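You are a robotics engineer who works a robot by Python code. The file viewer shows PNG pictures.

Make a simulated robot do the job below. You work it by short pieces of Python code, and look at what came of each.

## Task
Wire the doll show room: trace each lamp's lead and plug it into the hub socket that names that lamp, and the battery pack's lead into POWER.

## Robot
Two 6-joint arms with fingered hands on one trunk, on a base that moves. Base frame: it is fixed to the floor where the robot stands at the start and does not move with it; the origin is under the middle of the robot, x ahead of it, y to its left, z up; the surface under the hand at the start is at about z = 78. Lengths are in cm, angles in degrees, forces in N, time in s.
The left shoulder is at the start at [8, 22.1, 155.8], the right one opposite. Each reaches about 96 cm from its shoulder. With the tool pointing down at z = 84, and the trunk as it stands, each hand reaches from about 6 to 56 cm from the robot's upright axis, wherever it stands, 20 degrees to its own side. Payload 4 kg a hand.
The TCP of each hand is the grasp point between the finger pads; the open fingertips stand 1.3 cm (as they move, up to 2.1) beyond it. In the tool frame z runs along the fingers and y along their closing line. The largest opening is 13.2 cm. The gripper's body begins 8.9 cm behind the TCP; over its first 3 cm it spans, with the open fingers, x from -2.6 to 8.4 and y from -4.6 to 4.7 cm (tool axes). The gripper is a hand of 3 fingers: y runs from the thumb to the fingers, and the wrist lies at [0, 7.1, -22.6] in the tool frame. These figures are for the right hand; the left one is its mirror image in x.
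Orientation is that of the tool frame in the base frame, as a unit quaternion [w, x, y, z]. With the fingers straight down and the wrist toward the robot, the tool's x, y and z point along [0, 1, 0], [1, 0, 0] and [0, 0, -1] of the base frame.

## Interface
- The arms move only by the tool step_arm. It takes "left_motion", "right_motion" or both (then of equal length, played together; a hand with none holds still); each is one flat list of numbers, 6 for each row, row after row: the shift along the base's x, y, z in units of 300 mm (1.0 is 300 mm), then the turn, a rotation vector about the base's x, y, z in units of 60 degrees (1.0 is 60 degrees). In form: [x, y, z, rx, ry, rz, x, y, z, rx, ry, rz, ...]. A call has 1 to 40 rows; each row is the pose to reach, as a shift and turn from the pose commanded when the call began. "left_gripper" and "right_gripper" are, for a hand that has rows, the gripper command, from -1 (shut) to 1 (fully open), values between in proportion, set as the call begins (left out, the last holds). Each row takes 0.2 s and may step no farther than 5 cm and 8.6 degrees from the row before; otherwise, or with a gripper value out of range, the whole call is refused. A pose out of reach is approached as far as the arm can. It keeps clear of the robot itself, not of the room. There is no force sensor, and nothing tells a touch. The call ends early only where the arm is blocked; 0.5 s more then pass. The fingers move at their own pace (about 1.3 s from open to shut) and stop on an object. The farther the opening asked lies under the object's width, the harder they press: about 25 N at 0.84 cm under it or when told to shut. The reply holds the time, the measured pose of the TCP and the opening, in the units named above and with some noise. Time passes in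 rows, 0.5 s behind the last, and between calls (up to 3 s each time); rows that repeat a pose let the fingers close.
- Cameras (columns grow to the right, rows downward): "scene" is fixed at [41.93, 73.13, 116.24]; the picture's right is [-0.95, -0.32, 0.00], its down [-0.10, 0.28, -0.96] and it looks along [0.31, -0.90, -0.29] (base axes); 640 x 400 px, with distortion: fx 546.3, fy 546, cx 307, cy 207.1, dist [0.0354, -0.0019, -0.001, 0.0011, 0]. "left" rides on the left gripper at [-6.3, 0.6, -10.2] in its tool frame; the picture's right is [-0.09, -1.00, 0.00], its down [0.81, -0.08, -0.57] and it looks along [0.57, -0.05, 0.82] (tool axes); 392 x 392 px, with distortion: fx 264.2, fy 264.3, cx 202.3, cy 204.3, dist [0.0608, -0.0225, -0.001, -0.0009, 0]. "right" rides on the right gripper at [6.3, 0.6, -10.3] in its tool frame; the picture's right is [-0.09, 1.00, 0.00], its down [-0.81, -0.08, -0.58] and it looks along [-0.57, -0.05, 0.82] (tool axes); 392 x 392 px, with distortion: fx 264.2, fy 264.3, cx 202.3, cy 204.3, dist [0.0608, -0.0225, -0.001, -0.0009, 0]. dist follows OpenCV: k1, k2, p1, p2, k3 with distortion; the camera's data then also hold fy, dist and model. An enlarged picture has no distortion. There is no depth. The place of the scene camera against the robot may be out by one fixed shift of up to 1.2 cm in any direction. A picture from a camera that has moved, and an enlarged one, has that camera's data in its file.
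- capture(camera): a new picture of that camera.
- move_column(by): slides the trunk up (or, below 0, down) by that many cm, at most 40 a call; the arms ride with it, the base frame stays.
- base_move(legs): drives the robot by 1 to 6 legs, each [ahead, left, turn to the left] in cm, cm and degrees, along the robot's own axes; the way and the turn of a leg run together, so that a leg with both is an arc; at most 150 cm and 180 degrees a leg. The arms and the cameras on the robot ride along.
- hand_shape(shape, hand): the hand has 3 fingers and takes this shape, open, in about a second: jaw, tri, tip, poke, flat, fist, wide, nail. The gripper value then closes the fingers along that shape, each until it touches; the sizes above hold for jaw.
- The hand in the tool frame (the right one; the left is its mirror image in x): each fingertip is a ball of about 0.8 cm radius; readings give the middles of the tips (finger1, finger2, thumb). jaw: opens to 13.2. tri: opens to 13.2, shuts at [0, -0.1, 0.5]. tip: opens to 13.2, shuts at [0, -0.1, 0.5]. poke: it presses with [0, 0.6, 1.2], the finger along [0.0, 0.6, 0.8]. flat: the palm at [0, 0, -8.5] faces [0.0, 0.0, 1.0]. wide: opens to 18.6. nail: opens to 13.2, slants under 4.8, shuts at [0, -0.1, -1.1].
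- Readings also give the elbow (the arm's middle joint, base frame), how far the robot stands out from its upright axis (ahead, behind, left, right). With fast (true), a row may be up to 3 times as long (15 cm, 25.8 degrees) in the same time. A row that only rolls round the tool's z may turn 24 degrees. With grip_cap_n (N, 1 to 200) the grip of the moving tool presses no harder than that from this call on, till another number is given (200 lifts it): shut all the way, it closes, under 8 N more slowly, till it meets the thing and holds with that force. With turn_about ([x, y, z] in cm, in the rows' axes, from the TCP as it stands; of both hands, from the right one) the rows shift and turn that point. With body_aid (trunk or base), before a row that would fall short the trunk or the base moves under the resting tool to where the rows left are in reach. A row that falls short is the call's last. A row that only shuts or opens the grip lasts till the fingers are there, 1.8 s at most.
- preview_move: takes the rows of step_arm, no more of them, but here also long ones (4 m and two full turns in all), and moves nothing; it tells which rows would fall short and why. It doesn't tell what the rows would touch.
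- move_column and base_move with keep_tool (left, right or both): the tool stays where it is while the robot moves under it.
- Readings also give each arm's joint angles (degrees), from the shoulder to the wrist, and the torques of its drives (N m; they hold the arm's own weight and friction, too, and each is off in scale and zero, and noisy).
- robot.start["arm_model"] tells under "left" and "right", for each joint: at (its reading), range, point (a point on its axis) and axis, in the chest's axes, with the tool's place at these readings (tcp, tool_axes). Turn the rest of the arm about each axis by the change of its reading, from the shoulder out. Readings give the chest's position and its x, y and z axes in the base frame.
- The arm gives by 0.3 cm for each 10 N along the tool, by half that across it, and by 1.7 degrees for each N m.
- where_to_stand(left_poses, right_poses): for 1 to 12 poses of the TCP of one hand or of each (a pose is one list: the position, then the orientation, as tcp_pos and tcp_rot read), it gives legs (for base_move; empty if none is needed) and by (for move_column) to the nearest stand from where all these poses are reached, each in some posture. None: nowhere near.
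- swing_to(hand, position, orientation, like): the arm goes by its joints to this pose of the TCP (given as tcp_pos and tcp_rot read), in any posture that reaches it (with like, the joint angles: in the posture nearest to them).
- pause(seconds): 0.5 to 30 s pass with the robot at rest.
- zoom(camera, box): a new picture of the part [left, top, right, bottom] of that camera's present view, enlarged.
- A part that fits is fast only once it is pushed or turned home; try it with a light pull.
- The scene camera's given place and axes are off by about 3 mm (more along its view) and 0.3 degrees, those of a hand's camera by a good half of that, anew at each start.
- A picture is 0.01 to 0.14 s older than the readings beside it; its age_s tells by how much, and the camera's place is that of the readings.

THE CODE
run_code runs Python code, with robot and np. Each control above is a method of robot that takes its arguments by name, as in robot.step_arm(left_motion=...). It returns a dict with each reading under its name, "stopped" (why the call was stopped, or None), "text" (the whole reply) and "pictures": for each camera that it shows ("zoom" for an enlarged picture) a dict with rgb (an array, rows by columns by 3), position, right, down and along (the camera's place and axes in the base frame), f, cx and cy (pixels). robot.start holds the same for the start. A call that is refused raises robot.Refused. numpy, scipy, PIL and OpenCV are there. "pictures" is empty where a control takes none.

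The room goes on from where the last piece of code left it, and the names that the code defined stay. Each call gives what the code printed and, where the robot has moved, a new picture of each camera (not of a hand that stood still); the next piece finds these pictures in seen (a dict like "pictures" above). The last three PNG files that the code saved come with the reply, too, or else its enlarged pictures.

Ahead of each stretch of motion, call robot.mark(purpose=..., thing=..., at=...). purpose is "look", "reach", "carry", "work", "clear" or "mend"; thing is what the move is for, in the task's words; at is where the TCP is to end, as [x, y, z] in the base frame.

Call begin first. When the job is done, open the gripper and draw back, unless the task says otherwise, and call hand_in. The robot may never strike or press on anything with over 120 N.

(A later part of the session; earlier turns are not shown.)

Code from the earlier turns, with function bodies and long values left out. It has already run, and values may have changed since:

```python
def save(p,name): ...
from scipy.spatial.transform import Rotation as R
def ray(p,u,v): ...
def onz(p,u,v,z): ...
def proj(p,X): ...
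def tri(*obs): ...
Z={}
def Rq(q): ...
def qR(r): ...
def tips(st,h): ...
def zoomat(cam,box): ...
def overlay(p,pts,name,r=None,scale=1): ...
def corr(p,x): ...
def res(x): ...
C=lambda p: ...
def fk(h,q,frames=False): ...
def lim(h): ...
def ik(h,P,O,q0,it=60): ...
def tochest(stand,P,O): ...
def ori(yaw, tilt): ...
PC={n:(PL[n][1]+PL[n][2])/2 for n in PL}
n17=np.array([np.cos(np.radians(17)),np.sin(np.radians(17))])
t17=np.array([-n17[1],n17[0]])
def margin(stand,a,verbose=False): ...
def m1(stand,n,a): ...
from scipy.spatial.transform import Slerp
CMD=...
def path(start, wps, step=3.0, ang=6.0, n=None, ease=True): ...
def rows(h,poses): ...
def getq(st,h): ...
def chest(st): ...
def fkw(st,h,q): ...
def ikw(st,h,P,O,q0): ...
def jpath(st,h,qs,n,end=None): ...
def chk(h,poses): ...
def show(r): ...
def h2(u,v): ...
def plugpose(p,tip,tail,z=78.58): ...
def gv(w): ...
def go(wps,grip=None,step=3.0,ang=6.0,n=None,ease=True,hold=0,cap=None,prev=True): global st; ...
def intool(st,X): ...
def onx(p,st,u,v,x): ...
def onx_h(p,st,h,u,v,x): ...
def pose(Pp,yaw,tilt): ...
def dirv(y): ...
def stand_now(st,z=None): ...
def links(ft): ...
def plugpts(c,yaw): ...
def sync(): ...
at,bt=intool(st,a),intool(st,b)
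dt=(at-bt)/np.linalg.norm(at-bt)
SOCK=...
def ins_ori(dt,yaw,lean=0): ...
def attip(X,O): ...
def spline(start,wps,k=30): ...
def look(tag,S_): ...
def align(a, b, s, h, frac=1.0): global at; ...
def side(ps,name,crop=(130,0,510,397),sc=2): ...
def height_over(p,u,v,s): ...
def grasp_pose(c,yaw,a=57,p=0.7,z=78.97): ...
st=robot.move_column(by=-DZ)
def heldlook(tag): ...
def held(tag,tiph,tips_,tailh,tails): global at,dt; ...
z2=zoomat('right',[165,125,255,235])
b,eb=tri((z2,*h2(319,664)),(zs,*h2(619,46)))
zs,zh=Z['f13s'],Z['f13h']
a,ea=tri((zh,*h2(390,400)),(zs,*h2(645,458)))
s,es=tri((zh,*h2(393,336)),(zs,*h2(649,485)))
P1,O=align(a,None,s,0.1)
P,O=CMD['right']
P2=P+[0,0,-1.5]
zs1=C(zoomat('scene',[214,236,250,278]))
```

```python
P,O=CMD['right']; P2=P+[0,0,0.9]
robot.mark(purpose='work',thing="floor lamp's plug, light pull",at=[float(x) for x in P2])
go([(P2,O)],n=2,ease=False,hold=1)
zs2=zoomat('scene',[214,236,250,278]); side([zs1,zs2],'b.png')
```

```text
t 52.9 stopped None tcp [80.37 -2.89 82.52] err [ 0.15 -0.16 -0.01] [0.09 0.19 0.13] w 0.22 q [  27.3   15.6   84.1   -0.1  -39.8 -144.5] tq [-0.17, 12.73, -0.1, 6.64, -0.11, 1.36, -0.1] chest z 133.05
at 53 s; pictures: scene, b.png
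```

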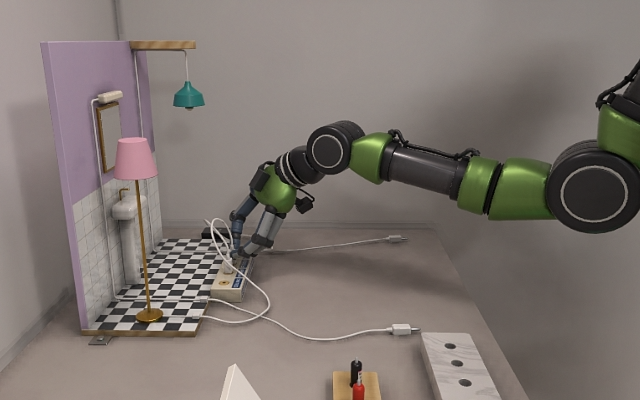

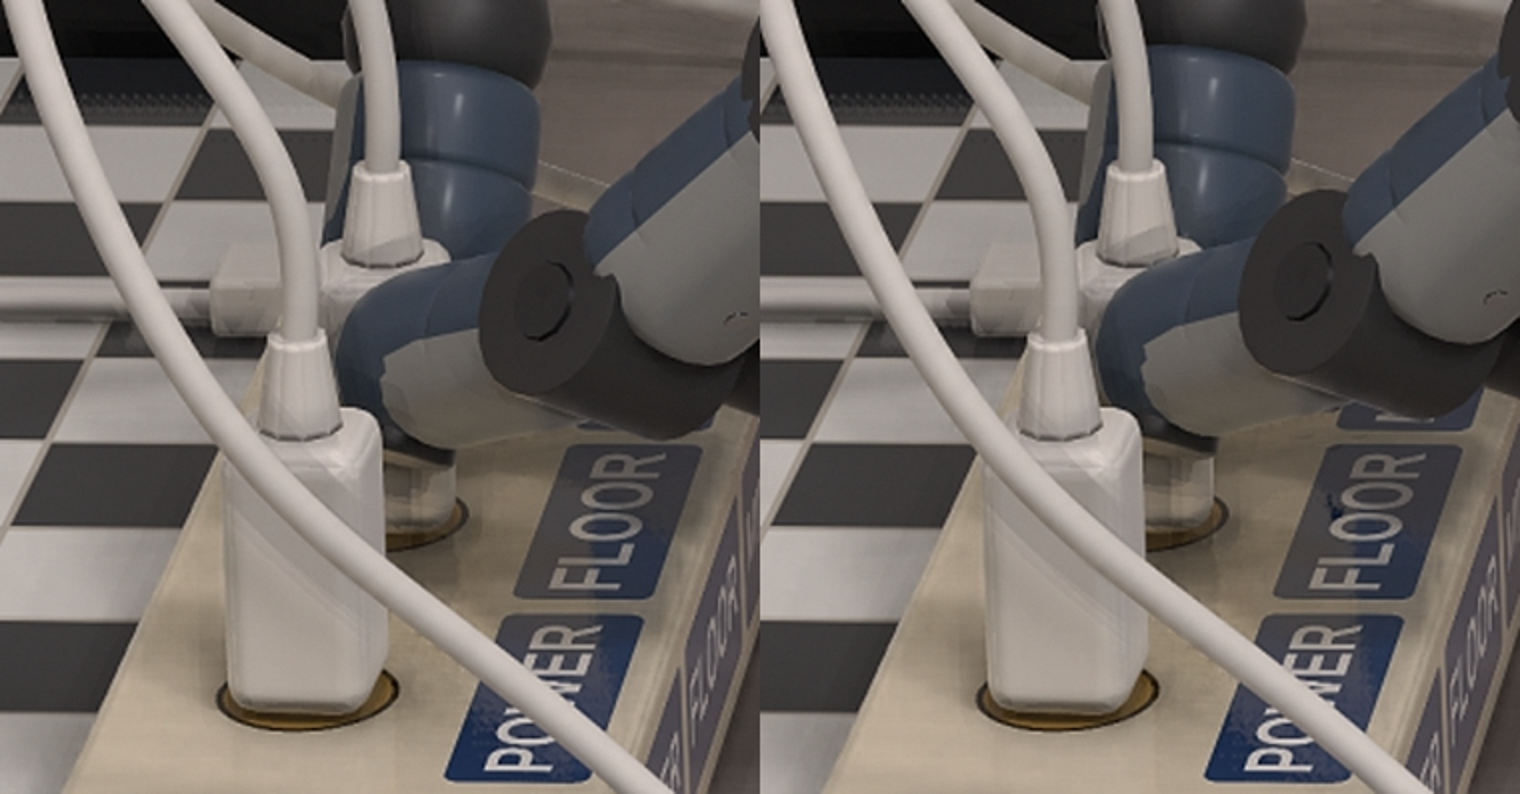

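```python
P,O=CMD['right']
back=-dirv(32)
w1=(P+[0,0,0.7]+0.4*back+0.1*dirv(122),O); w2=(P+[0,0,2.5]+3.5*back,O)
w3=(P+[0,0,4.5]+9*back,R.from_rotvec(dirv(122)*np.radians(8)).as_matrix()@O)
robot.mark(purpose='clear',thing="floor lamp's plug",at=[float(x) for x in w3[0]])
ps=path(CMD['right'],[w1,w2],1.2,6,4)+path(w2,[w3],n=3,ease=False)
go(ps,grip=gv(1.8),n=7,step=1.6)
R15=seen['right']
rc=robot.capture(camera='right')['pictures']['right']; R15=rc; overlay(rc,[],'a.png',scale=3)
Z['s15']=C(zoomat('scene',[180,200,300,335])); overlay(Z['s15'],[],'b.png',scale=2)
```

```text
t 54.9 stopped None tcp [72.78 -7.63 86.91] err [ 0.19 -0.13 -0.12] [ 0.16 -0.13  0.06] w 1.9 q [  32.7    9.9  102.7    1.7  -58.3 -152.7] tq [-0.24, 10.14, 0.15, 5.78, 0.38, 0.98, -0.13] chest z 133.06
at 55 s; pictures: scene, right, a.png, b.png
```

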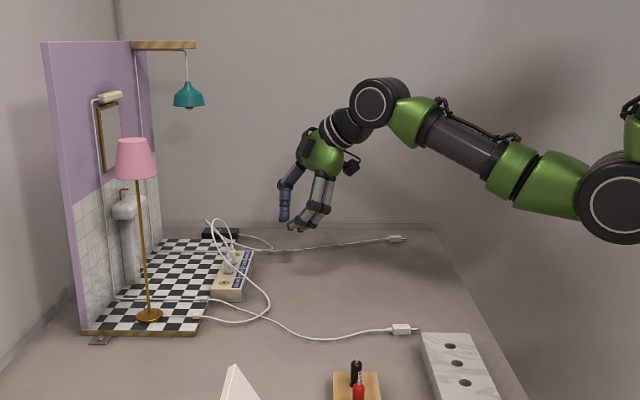

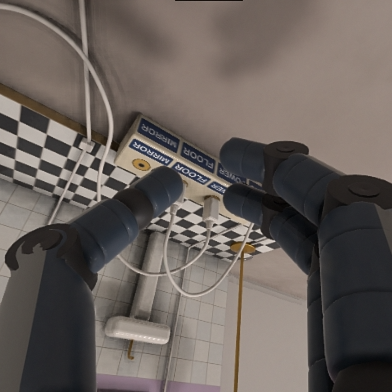

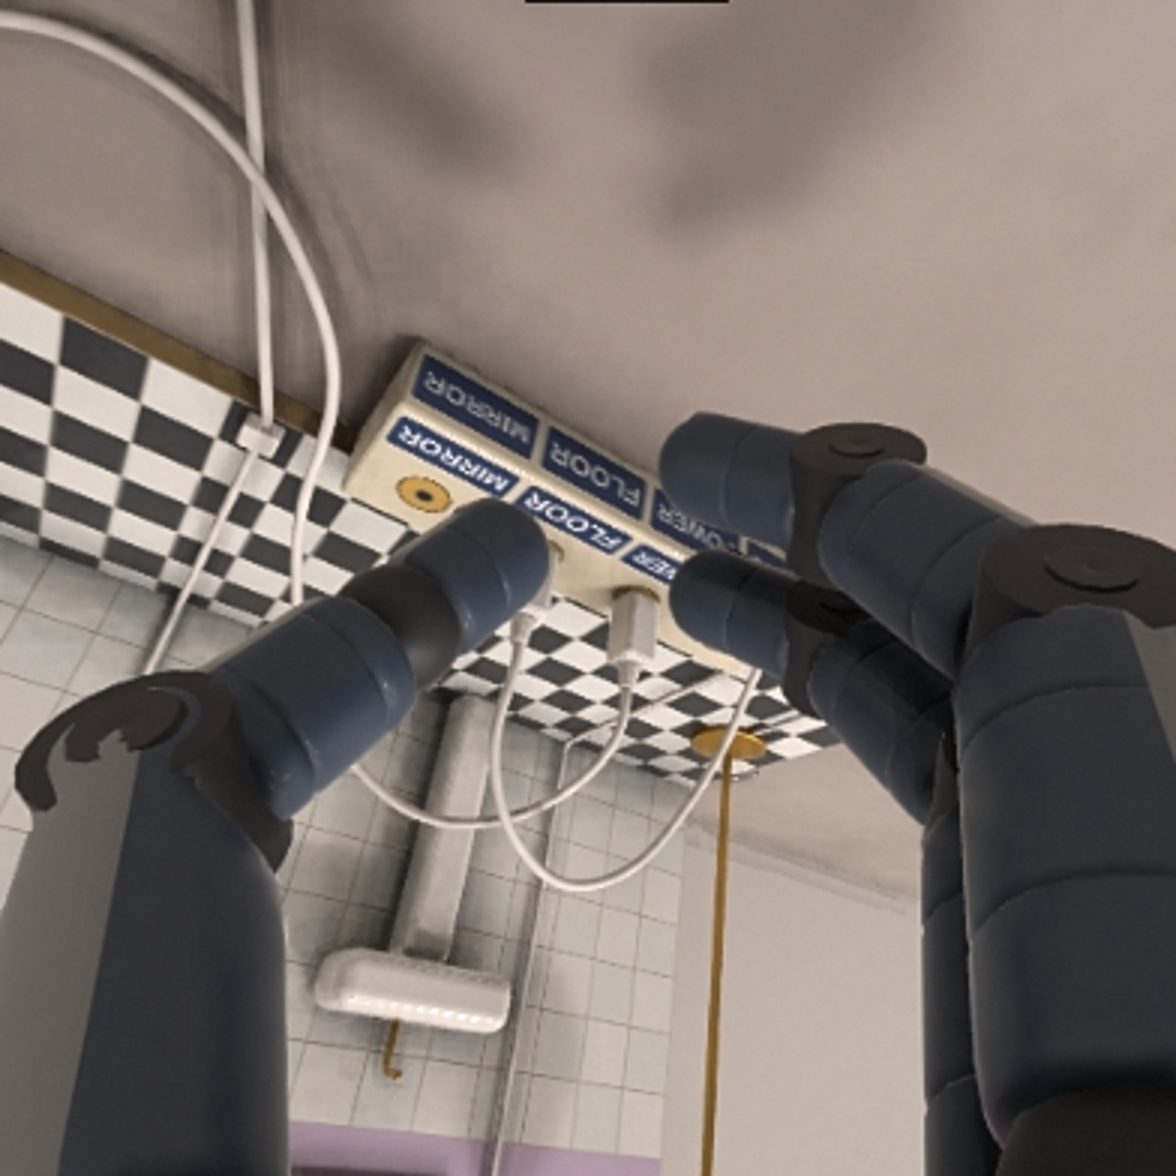

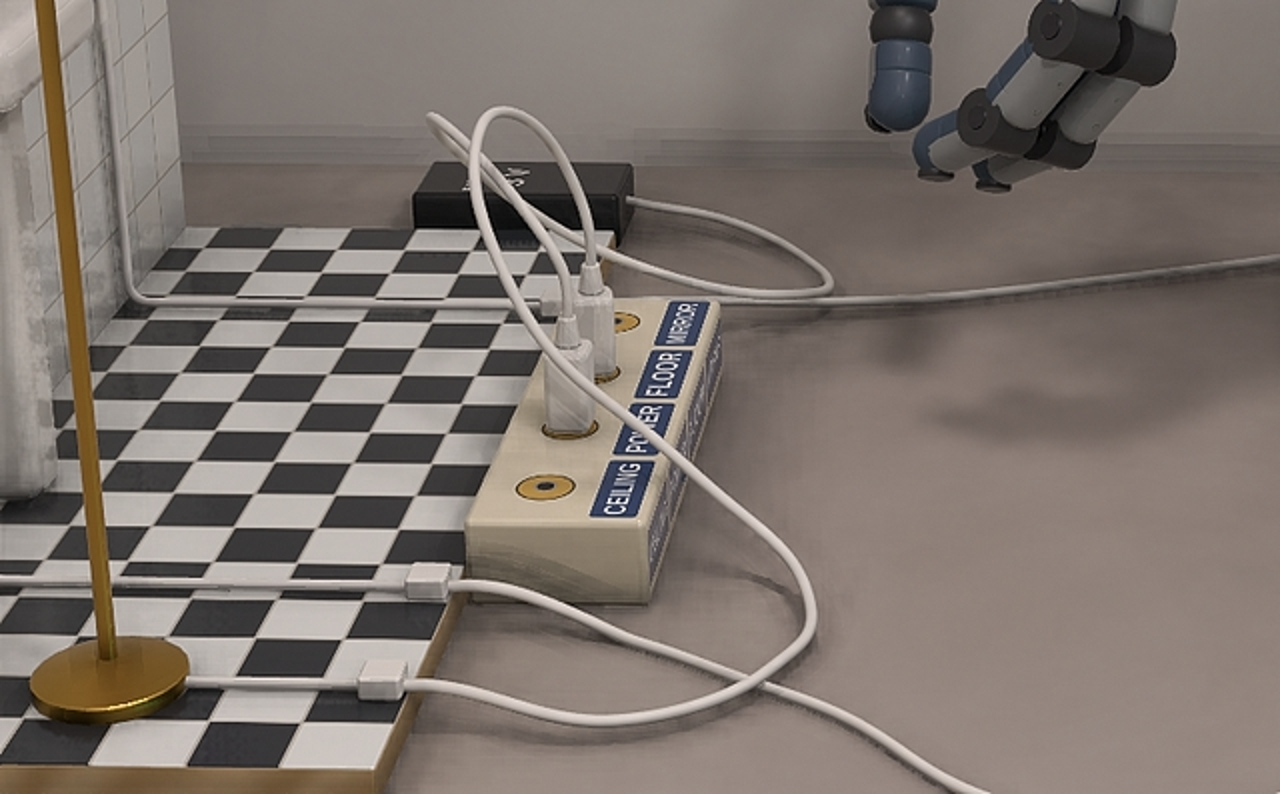

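```python
def dens(pl,k=12):
    pl=np.array(pl,float); return np.vstack([np.linspace(pl[i],pl[i+1],k,endpoint=False) for i in range(len(pl)-1)])
def h3(u,v): return ((u+0.5)/3-0.5,(v+0.5)/3-0.5)
def hubc(X): d=np.array(X)-SOCK['ceil']; return np.array([d[:2]@n17,d[:2]@t17,d[2]])
sp_=dens([(590,262),(585,205),(560,150),(530,120),(500,110),(480,130),(476,180),(490,240),(515,295),(550,350),(600,395),(650,437),(700,480),(760,530),(800,575),(812,610)])
def match(hp,sp_,hc,sc):
    for q in hp:
        r=[tri((hc,*h3(*q)),(sc,*h2(*p))) for p in sp_]; e=np.array([x[1][0] for x in r])
        idx=[i for i in range(len(e)) if e[i]<0.12 and e[i]<=e[max(0,i-5):i+6].min()]
        print(q,[(i,hubc(r[i][0]).round(1).tolist()) for i in idx])
print('hub coords: into room, left, up from CEILING')
match([(520,640),(500,720),(498,790),(520,850),(560,885),(600,882),(650,850),(700,785),(735,725),(755,675)],sp_,R15,Z['s15'])
print(hubc(onz(Z['s15'],*h2(812,610),78.3)),hubc(onz(Z['s15'],*h2(760,680),78.4)))
sb=dens([(567,315),(560,265),(520,205),(470,150),(432,116),(435,135),(470,170),(530,215),(600,252),(680,282),(760,294),(820,291),(829,277),(800,250),(720,218),(632,201)])
match([(628,680),(610,750),(550,803),(470,824),(400,805),(360,772),(297,590),(305,490),(335,370),(310,280),(260,185),(150,75),(20,18)],sb,R15,Z['s15'])
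```

```text
hub coords: into room, left, up from CEILING
(520, 640) [(0, [-0.2, -7.4, 3.2]), (99, [1.6, -6.6, 2.2])]
(500, 720) [(16, [0.1, -7.3, 5.5]), (83, [2.4, -6.3, 4.5])]
(498, 790) [(28, [0.7, -6.7, 7.1]), (70, [2.5, -5.8, 6.5])]
(520, 850) [(43, [1.4, -5.4, 8.3]), (57, [2.1, -5.0, 8.1])]
(560, 885) [(48, [1.4, -3.9, 8.9])]
(600, 882) [(35, [0.4, -3.3, 8.7]), (64, [1.7, -2.5, 8.4])]
(650, 850) [(20, [-0.6, -2.5, 7.8]), (78, [1.4, -1.0, 7.2])]
(700, 785) [(1, [-1.2, -1.4, 5.8]), (97, [0.4, -0.1, 5.1])]
(735, 725) [(113, [-0.9, 0.1, 3.3])]
(755, 675) [(125, [-2.0, -0.2, 2.0])]
[-7.15  2.59 -2.1 ] [-6.28  6.39 -2.  ]
(628, 680) [(103, [-2.1, -4.9, 4.1]), (168, [-4.0, -6.1, 5.1])]
(610, 750) [(15, [0.2, -3.7, 5.1]), (91, [-0.3, -4.0, 5.3]), (179, [-1.9, -5.0, 6.0])]
(550, 803) [(29, [1.7, -4.5, 6.7]), (76, [1.9, -4.4, 6.6])]
(470, 824) [(42, [3.3, -6.2, 7.4]), (61, [3.6, -6.0, 7.4])]
(400, 805) [(49, [4.2, -8.0, 7.2])]
(360, 772) [(46, [4.3, -9.4, 6.6]), (53, [4.5, -9.4, 6.6])]
(297, 590) [(23, [2.8, -12.9, 2.7]), (82, [2.9, -12.9, 2.8])]
(305, 490) [(9, [1.9, -13.8, 0.2]), (96, [0.7, -13.9, 1.0]), (174, [-1.5, -14.0, 2.4])]
(335, 370) [(113, [-2.5, -14.5, -0.3]), (160, [-4.3, -14.6, 1.2])]
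(310, 280) [(122, [-4.1, -15.7, -1.0]), (153, [-5.2, -15.7, 0.2])]
(260, 185) [(130, [-5.1, -17.2, -1.5]), (145, [-5.7, -17.2, -0.9])]
(150, 75) [(132, [-5.2, -19.6, -2.4])]
(20, 18) [(124, [-3.6, -22.3, -3.6]), (150, [-4.8, -21.7, -2.3])]
at 55 s; pictures: none, as the robot has not moved
```

```python
cc,yc,L=plugpose(Z['c9'],h2(465,122),h2(291,592)); print(cc,yc,L,PC['ceil'])
cc=(cc+np.r_[PC['ceil'][:2],78.58])/2; yc=(yc+22.6)/2
Pg,Og=grasp_pose(cc,yc)
hov=(Pg+[0,0,1.7],Og); P,O=CMD['right']
mid=(np.array([63.5,-19,86.5]),Slerp([0,1],R.from_matrix([O,Og]))(0.6).as_matrix())
sp=spline(CMD['right'],[mid,hov])
q=getq(st,'right')
for P_,O_ in sp[2::3]+[(Pg,Og)]:
    q,e=ikw(st,'right',P_,O_,q); print(P_,q.round(0),round(e,1))
robot.mark(purpose='reach',thing="ceiling lamp's plug",at=[float(x) for x in hov[0]])
if go(sp,step=2.6,ang=7):
    z=zoomat('right',[130,110,270,250]); overlay(z,plugpts(cc,yc),'a.png',scale=2); Z['c16']=z
    print((proj(z,plugpts(cc,yc)[0])+.5)*2-.5,(proj(z,plugpts(cc,yc)[3])+.5)*2-.5)
```

```text
[ 58.46 -26.61  78.58] 23.94747961722322 4.618351008141578 [ 58.51 -26.41  78.55]
[70.94 -9.43 87.3 ] [  32.   12.  103.   -4.  -67. -154.] 0.0
[ 69.32 -11.37  87.51] [  32.   14.  102.   -9.  -74. -156.] 0.0
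[ 67.74 -13.29  87.6 ] [  32.   17.  100.  -14.  -80. -159.] 0.0
[ 66.23 -15.21  87.5 ] [  32.   19.   97.  -19.  -85. -161.] 0.0
[ 64.81 -17.11  87.15] [  32.   21.   93.  -24.  -89. -164.] 0.0
[ 63.5 -19.   86.5] [  32.   22.   88.  -30.  -90. -166.] 0.0
[ 62.32 -20.87  85.5 ] [  32.   24.   81.  -35.  -91. -167.] 0.0
[ 61.24 -22.72  84.23] [  32.   27.   73.  -41.  -91. -168.] 0.0
[ 60.24 -24.57  82.77] [  32.   30.   62.  -46.  -90. -166.] 0.0
[ 59.26 -26.41  81.22] [  33.   34.   48.  -52.  -88. -163.] 0.0
[ 59.26 -26.41  79.52] [  33.   36.   42.  -52.  -85. -160.] 0.0
t 58.4 stopped None tcp [ 59.38 -26.65  81.24] err [ 0.12 -0.24  0.02] [ 0.37 -0.09 -0.07] w 1.9 q [  33.7   33.8   49.1  -51.7  -88.1 -164. ] tq [-0.29, 15.17, 0.12, 4.93, -0.9, -0.09, -0.23] chest z 132.93
[429.97 268.05] [356.95 673.85]
at 58 s; pictures: scene, right, a.png
```

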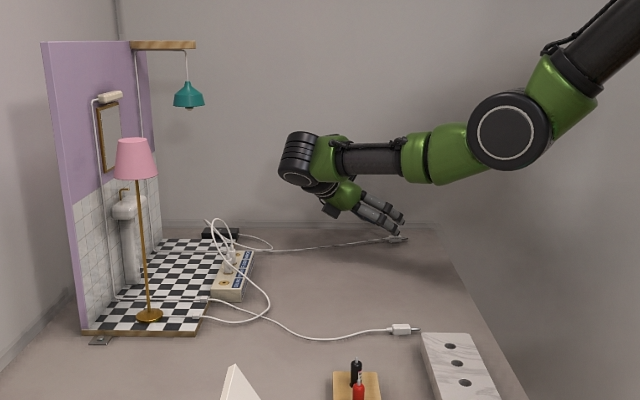

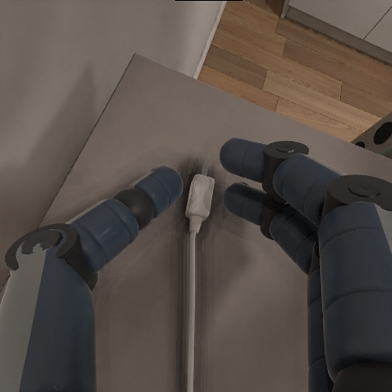

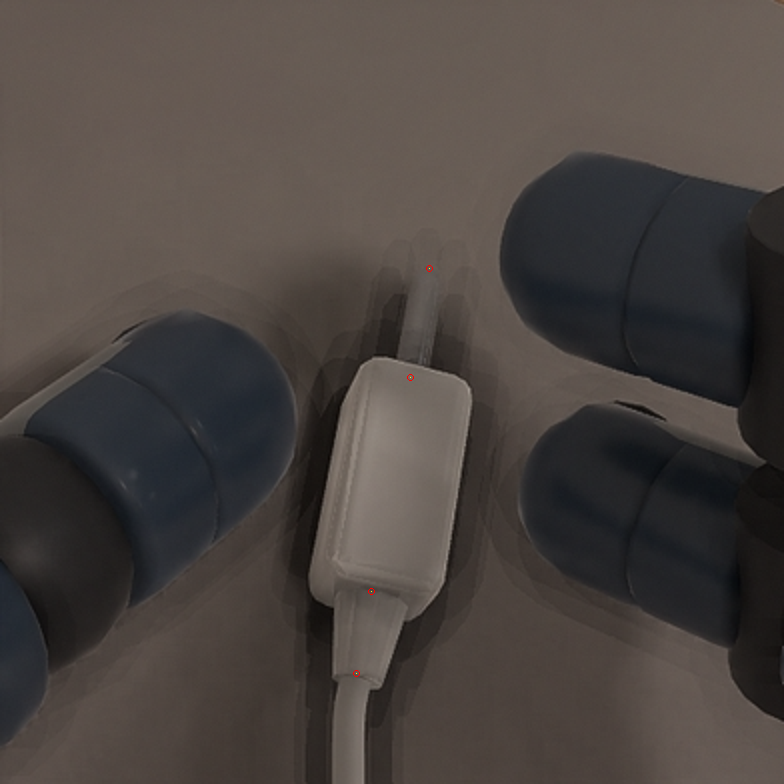

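```python
Pg2=Pg+[-0.05,0.05,-0.05]+0.05*dirv(yc)
robot.mark(purpose='reach',thing="ceiling lamp's plug",at=[float(x) for x in Pg2])
ok=go([(Pg2,Og)],n=3)
z=zoomat('right',[130,110,270,250]); overlay(z,plugpts(cc,yc),'c.png',scale=2)
if ok:
    go([(Pg2,Og)],n=1,grip=-1,cap=20); print(st['right_fingertips'])
    Rr=R.from_rotvec(dirv(yc+90)*np.radians(-12)).as_matrix()
    P2=Pg2+[0,0,3.6]+1.5*dirv(yc)+2.0*dirv(yc+90)
    robot.mark(purpose='carry',thing="ceiling lamp's plug",at=[float(x) for x in P2])
    go([(Pg2+[0,0,1.0]+0.4*dirv(yc),Og),(P2,Rr@Og)],n=4,hold=1)
    print(st['right_fingertips'])
    heldlook('c17')
```

```text
t 59.6 stopped None tcp [ 59.65 -26.51  79.74] err [ 0.39 -0.17  0.27] [-0.06 -0.06 -0.05] w 1.81 q [  33.5   35.    44.1  -52.1  -85.8 -160.8] tq [-1.43, 13.37, 0.15, 3.81, 0.87, 0.27, 0.23] chest z 133.0
t 60.9 stopped None tcp [ 59.53 -26.43  79.64] err [ 0.27 -0.09  0.17] [ 0.31 -0.09 -0.16] w 0.09 q [  33.5   35.1   44.   -51.8  -85.8 -161. ] tq [-0.57, 13.26, 0.15, 3.97, 0.38, -0.06, 0.14] chest z 132.99
[[1.22, 0.03, 0.19], [-1.23, 1.43, 0.6], [-0.04, -0.6, 0.28]]
t 62.4 stopped None tcp [ 59.99 -23.9   83.18] err [0.14 0.01 0.11] [ 0.06 -0.13  0.14] w 0.16 q [  32.9   26.7   69.2  -44.7  -90.6 -166.2] tq [-0.73, 13.65, 0.02, 5.45, -0.78, -0.07, -0.17] chest z 132.99
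[[1.19, 0.21, 0.33], [-1.23, 1.43, 0.6], [0.0, -0.68, 0.3]]
at 62 s; pictures: scene, right, c.png, a.png, b.png
```

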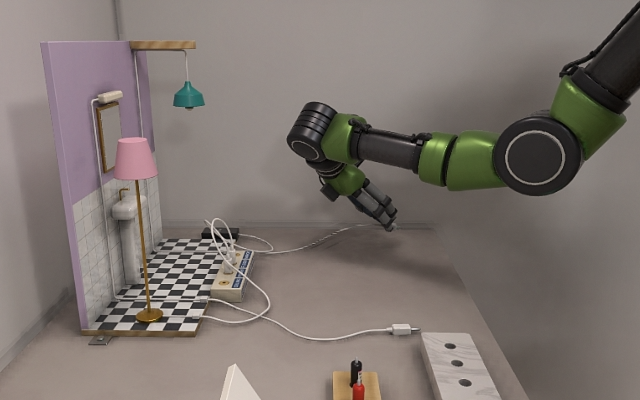

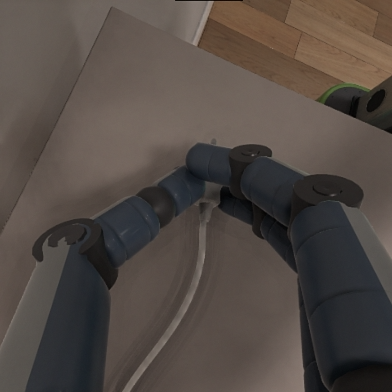

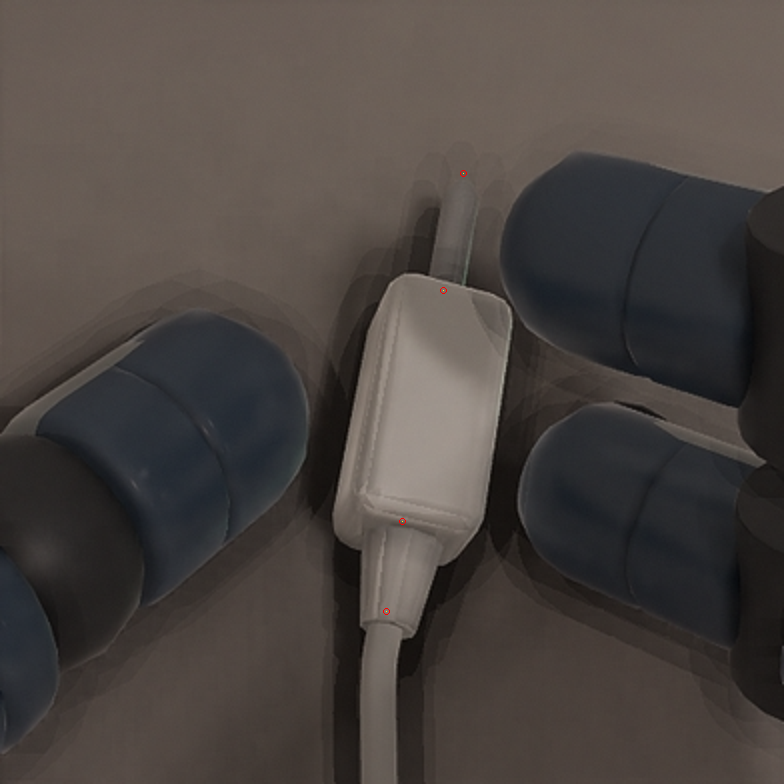

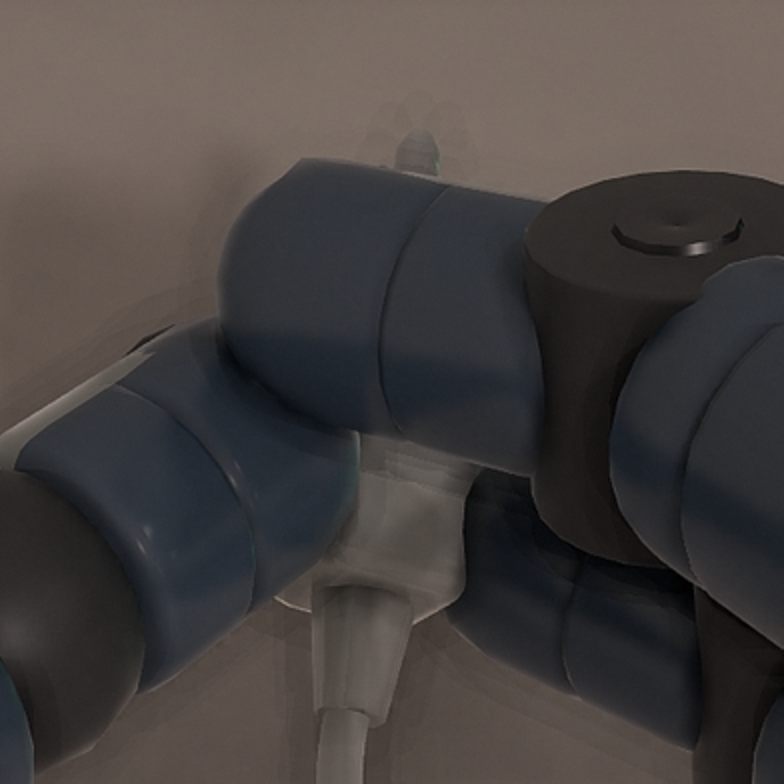

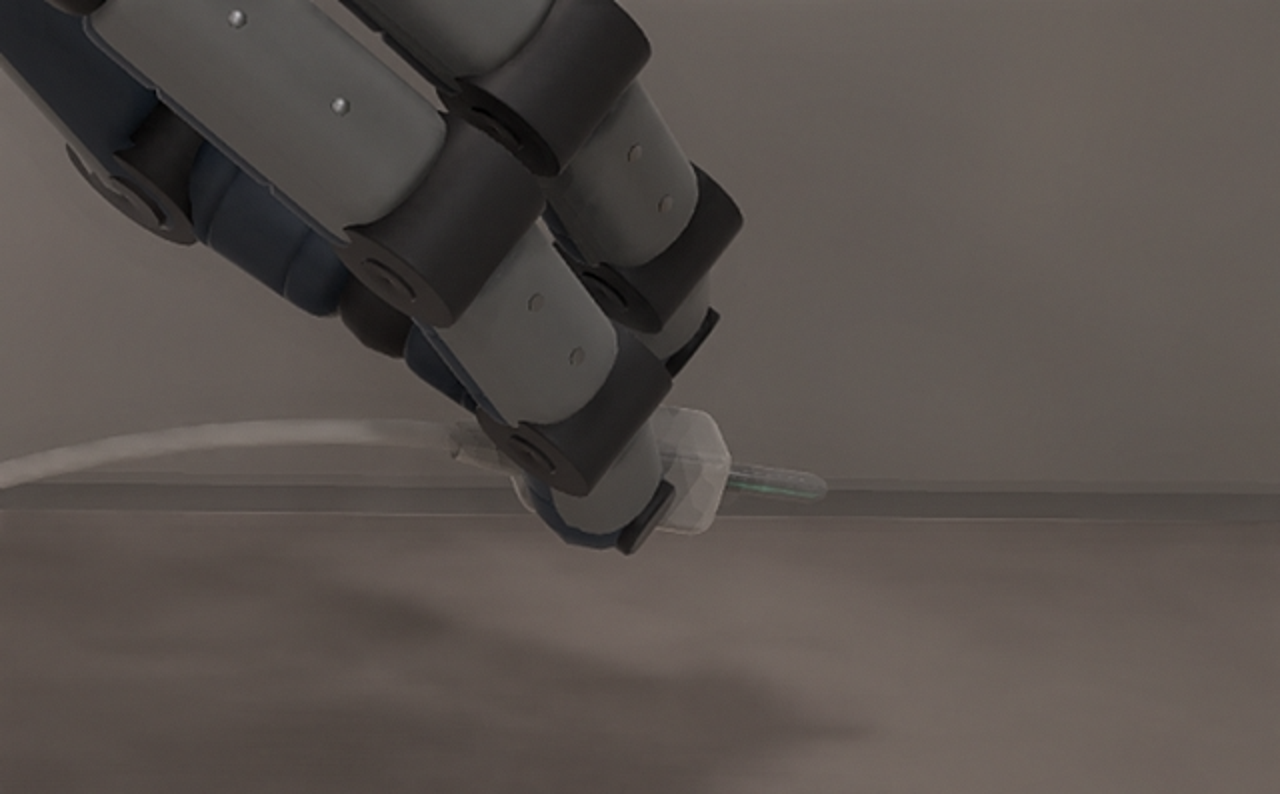

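```python
held('c17',(420,135),(827,489),(348,713),(455,438))
def hubw(r,l,u): return SOCK['ceil']+r*dirv(17)+l*dirv(107)+[0,0,u]
print(hubc(np.array(st['right_tcp_pos'])))
wps=[attip(hubw(-21,-15,3.2),ins_ori(dt,14,38)),attip(hubw(-12,-8,3.0),ins_ori(dt,4,10)),attip(hubw(-4.5,-3.4,1.5),ins_ori(dt,-3))]
sp=spline(CMD['right'],wps)
q=getq(st,'right')
for P,O in sp[2::3]+[attip(SOCK['ceil']+[0,0,-1.5],wps[-1][1])]:
    q,e=ikw(st,'right',P,O,q); print(P,hubc(P+O@at),q.round(0),round(e,1))
robot.mark(purpose='carry',thing="ceiling lamp's plug",at=[float(x) for x in wps[-1][0]])
if go(sp,step=2.2,ang=6):
    overlay(seen['right'] if False else robot.capture(camera='right')['pictures']['right'],[],'a.png',scale=3)
    overlay(C(zoomat('scene',[180,190,310,335])),[],'b.png',scale=2)
```

```text
[ 56.97 -24.98  81.41] [0.017243782878572072, 0.017243782878570448] [ 61.04 -22.99  82.27] [0.008442795813684484, 0.008442795813703] 4.610447204549798 at [0.86 0.6  3.51] dt [0.54 0.17 0.82] [2.51, 3.39, 3.33]
[-26.7  -22.33   2.78]
[ 60.84 -22.31  84.06] [-28.33 -21.06   1.44] [  33.   25.   76.  -40.  -92. -164.] 0.0
[ 61.84 -20.66  85.02] [-26.53 -19.62   1.98] [  33.   23.   83.  -34.  -92. -160.] 0.0
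[ 62.85 -18.9   85.87] [-24.62 -18.09   2.49] [  34.   21.   90.  -29.  -92. -156.] 0.0
[ 63.86 -16.97  86.59] [-22.6  -16.4    2.93] [  34.   19.   96.  -25.  -91. -152.] 0.0
[ 64.89 -14.82  87.12] [-20.47 -14.55   3.26] [  33.   16.  101.  -21.  -88. -146.] 0.0
[ 66.   -12.41  87.41] [-18.16 -12.59   3.42] [  31.   13.  105.  -21.  -84. -138.] 0.0
[67.38 -9.69 87.41] [-15.5  -10.46   3.37] [  28.    9.  108.  -23.  -78. -128.] 0.0
[69.24 -6.65 87.05] [-12.28  -8.18   3.04] [  24.    6.  108.  -27.  -72. -117.] 0.0
[71.72 -3.27 86.31] [-8.58 -5.82  2.36] [  18.    7.  104.  -35.  -69. -104.] 0.0
[74.56  0.29 85.36] [-4.5 -3.4  1.5] [ 12.   9.  98. -44. -67. -90.] 0.0
[77.87  4.85 82.36] [ 0.   0.  -1.5] [  7.  14.  85. -49. -66. -81.] 0.0
t 66.8 stopped None tcp [74.71  0.36 85.37] err [0.15 0.07 0.01] [-0.01  0.08  0.22] w 0.06 q [ 12.6   8.4  98.7 -43.5 -66.8 -90.4] tq [-0.86, 10.29, 0.12, 5.48, -0.56, 0.82, -0.05] chest z 132.94
at 67 s; pictures: scene, right, a.png, b.png
```

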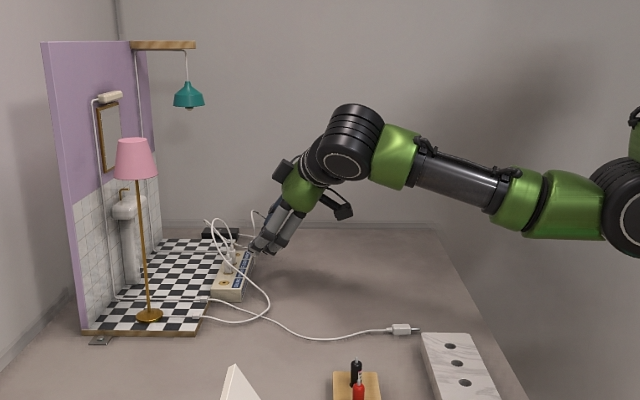

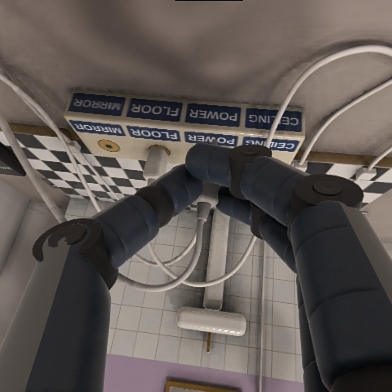

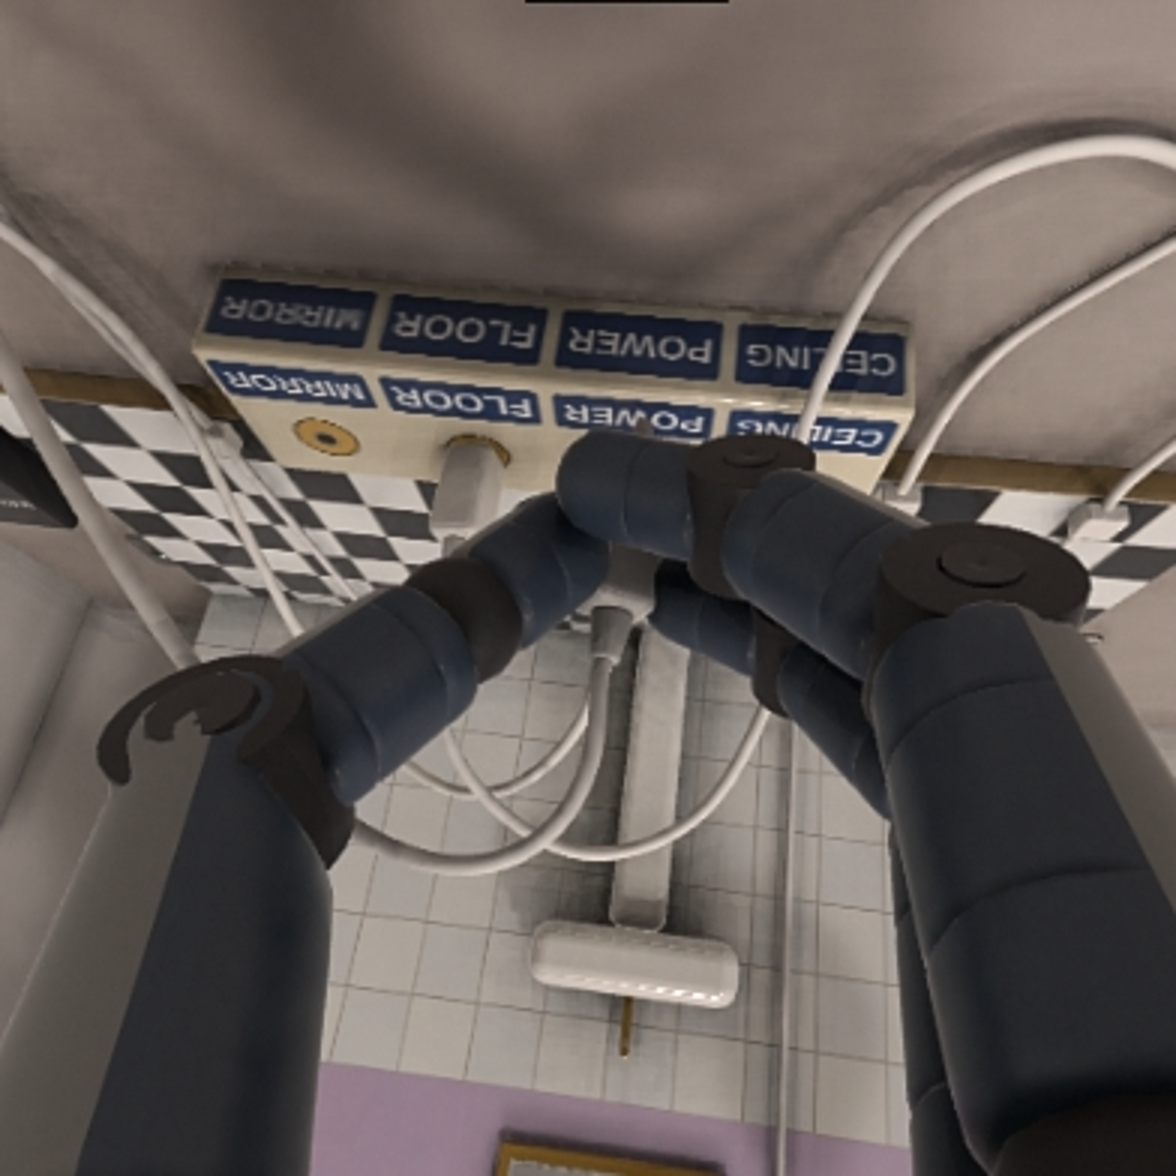

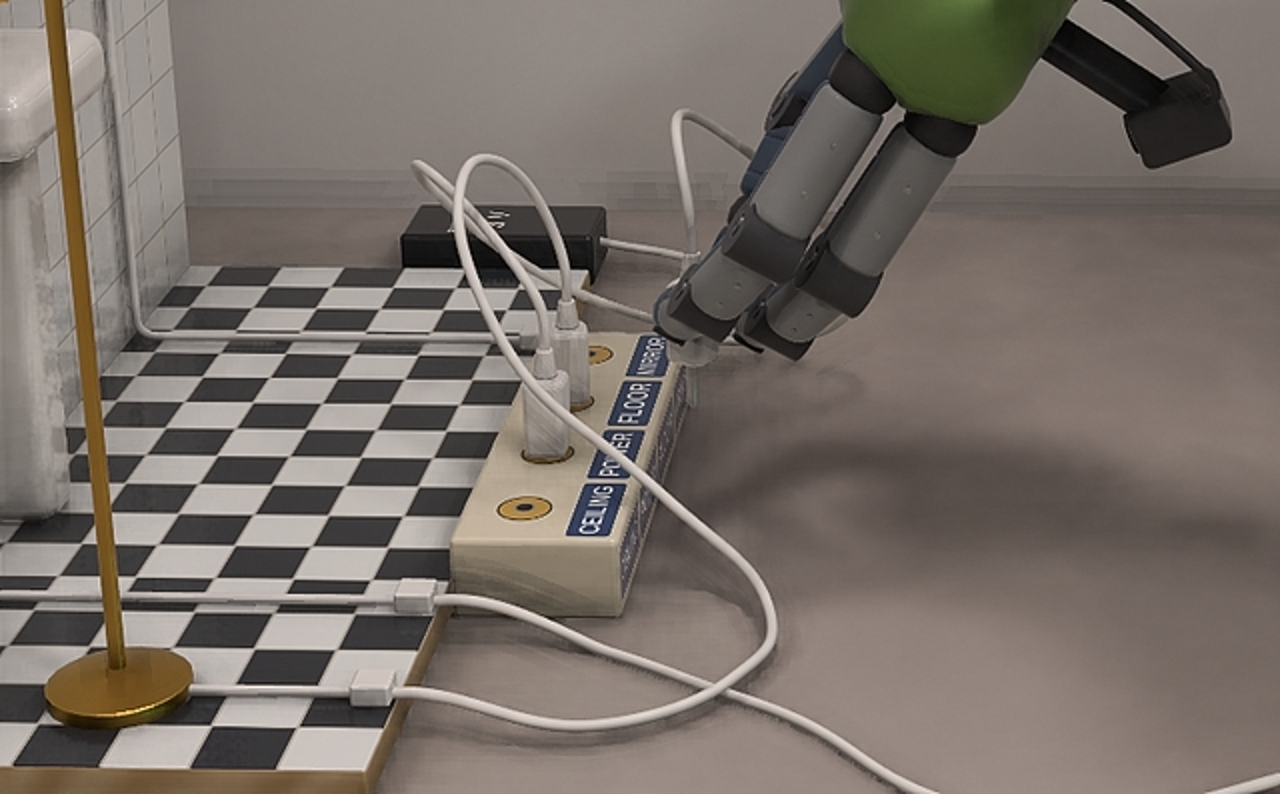

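```python
O=CMD['right'][1]; off=np.array([0.2,-0.03,0.0])
wps=[attip(hubw(-2.6,-2.3,1.1)-off,O),attip(hubw(-1.0,-1.0,0.9)-off,O),attip(hubw(0,0.05,0.9)-off,O)]
robot.mark(purpose='carry',thing="ceiling lamp's plug",at=[float(x) for x in wps[-1][0]])
go(wps,n=7,hold=1)
print(st['right_fingertips'])
look('c18',SOCK['ceil'])
Z['c18h2']=zoomat('right',[165,125,255,235]); overlay(Z['c18h2'],[],'c.png',scale=2)
```

```text
t 68.7 stopped None tcp [77.88  4.84 84.62] err [ 0.22 -0.09 -0.14] [-0.01  0.08  0.22] w 0.07 q [  7.5  14.1  90.1 -47.1 -68.2 -84.4] tq [-1.03, 12.01, -0.11, 5.31, -0.68, 0.66, -0.01] chest z 132.94
[[1.23, 0.3, 0.27], [-1.09, 1.25, 0.54], [0.01, -0.71, 0.42]]
pred tip [79.    5.25 81.15] px hand [385.36 438.48] [399.41 340.32] scene [641.59 447.25] [644.7  508.02]
at 69 s; pictures: scene, right, b.png, a.png, c.png
```

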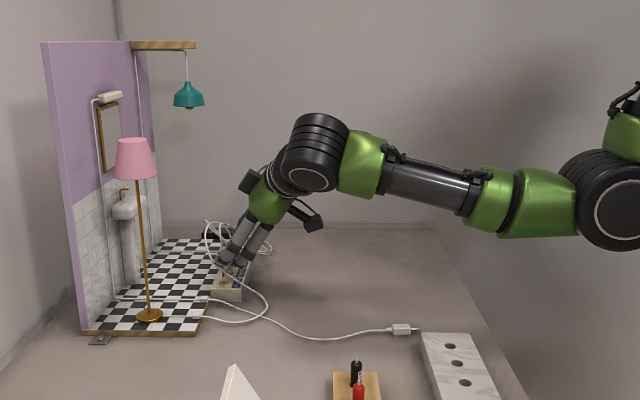

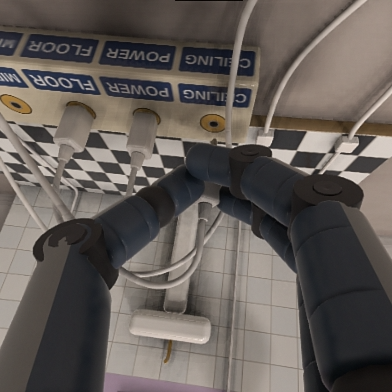

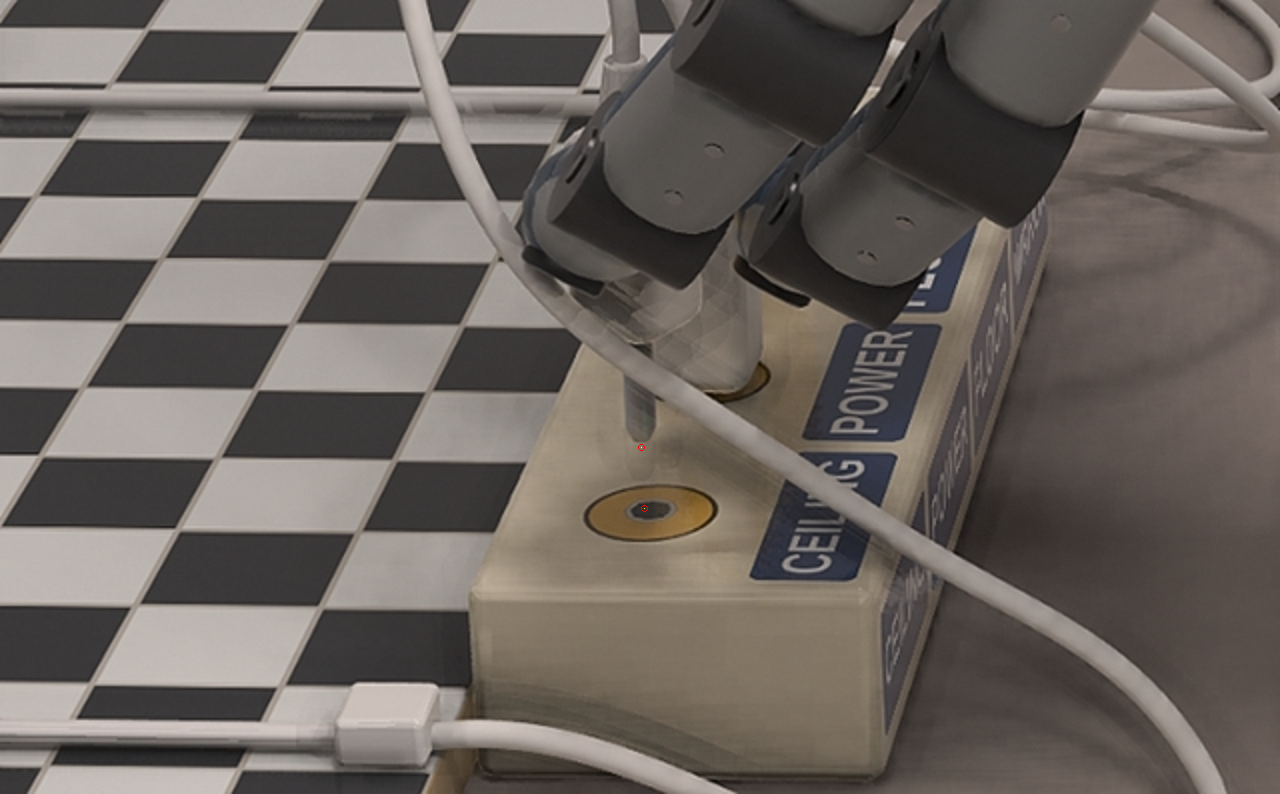

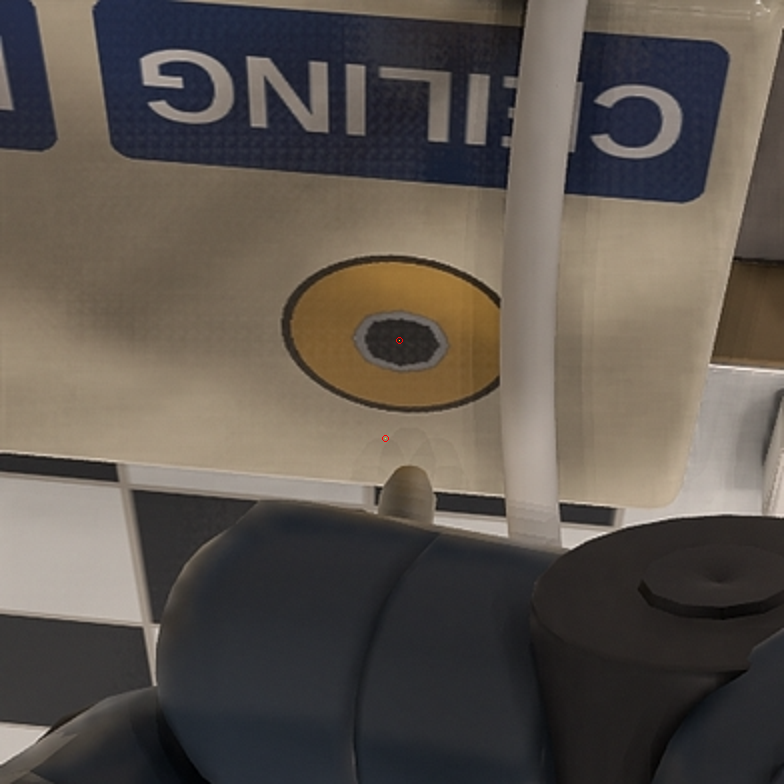

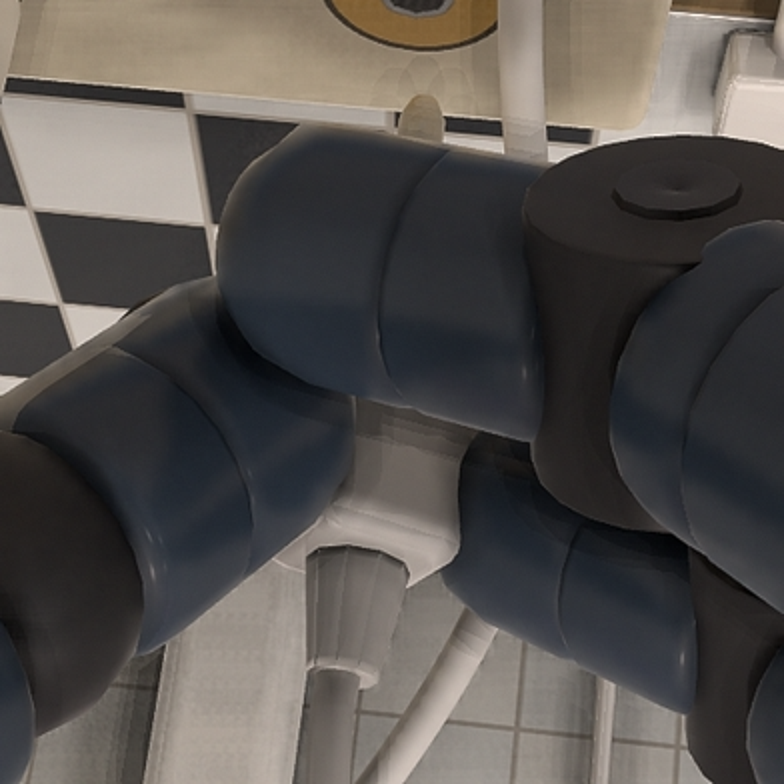

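```python
zs,zh=Z['c18s'],Z['c18h']
a,ea=tri((zh,*h2(409,473)),(zs,*h2(640,441))); s,es=tri((zh,*h2(402,342)),(zs,*h2(651,510)))
b,eb=tri((Z['c18h2'],*h2(341,672)),(zs,*h2(625,62)))
print(a,ea,s,es,s-a,b,eb,np.linalg.norm(a-b),(a-b)/np.linalg.norm(a-b))
P1,O=align(a,b,s,0.15); P2=P1+[0,0,-0.85]
robot.mark(purpose='work',thing="ceiling lamp's plug into CEILING",at=[float(x) for x in P2])
ps=[(P1+[0,0,0.35],O),(P1,O),(P1+[0,0,-0.28],O),(P1+[0,0,-0.57],O),(P2,O),(P2,O)]
def gorows(ps,**kw):
    global st
    st=robot.step_arm(right_motion=rows('right',ps),**kw); CMD['right']=ps[-1]
    P=np.array(st['right_tcp_pos']); print('t',st['time'],st['stopped'],P,'err',P-ps[-1][0],'tq',st['right_joint torques'],st['right_fingertips'])
gorows(ps)
look('c19',s)
```

```text
[78.95  5.42 81.35] [0.03536237706852583, 0.03536237706850715] [78.94  5.27 80.42] [0.028946431780051712, 0.028946431780046238] [-0.01 -0.16 -0.93] [78.92  5.34 85.97] [0.04521954606233864, 0.045219546062352484] 4.616727885382497 [ 0.01  0.02 -1.  ]
t 70.8 None [77.91  4.8  83.23] err [ 0.25 -0.04  0.08] tq [-0.59, 9.98, 0.11, 4.35, -0.42, 0.3, -0.22] [[1.15, 0.09, 0.18], [-1.2, 1.44, 0.67], [0.01, -0.63, 0.18]]
pred tip [78.98  5.33 79.95] px hand [401.33 361.02] [383.53 418.98] scene [642.24 496.11] [645.8  457.15]
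at 71 s; pictures: scene, right, b.png, a.png
```

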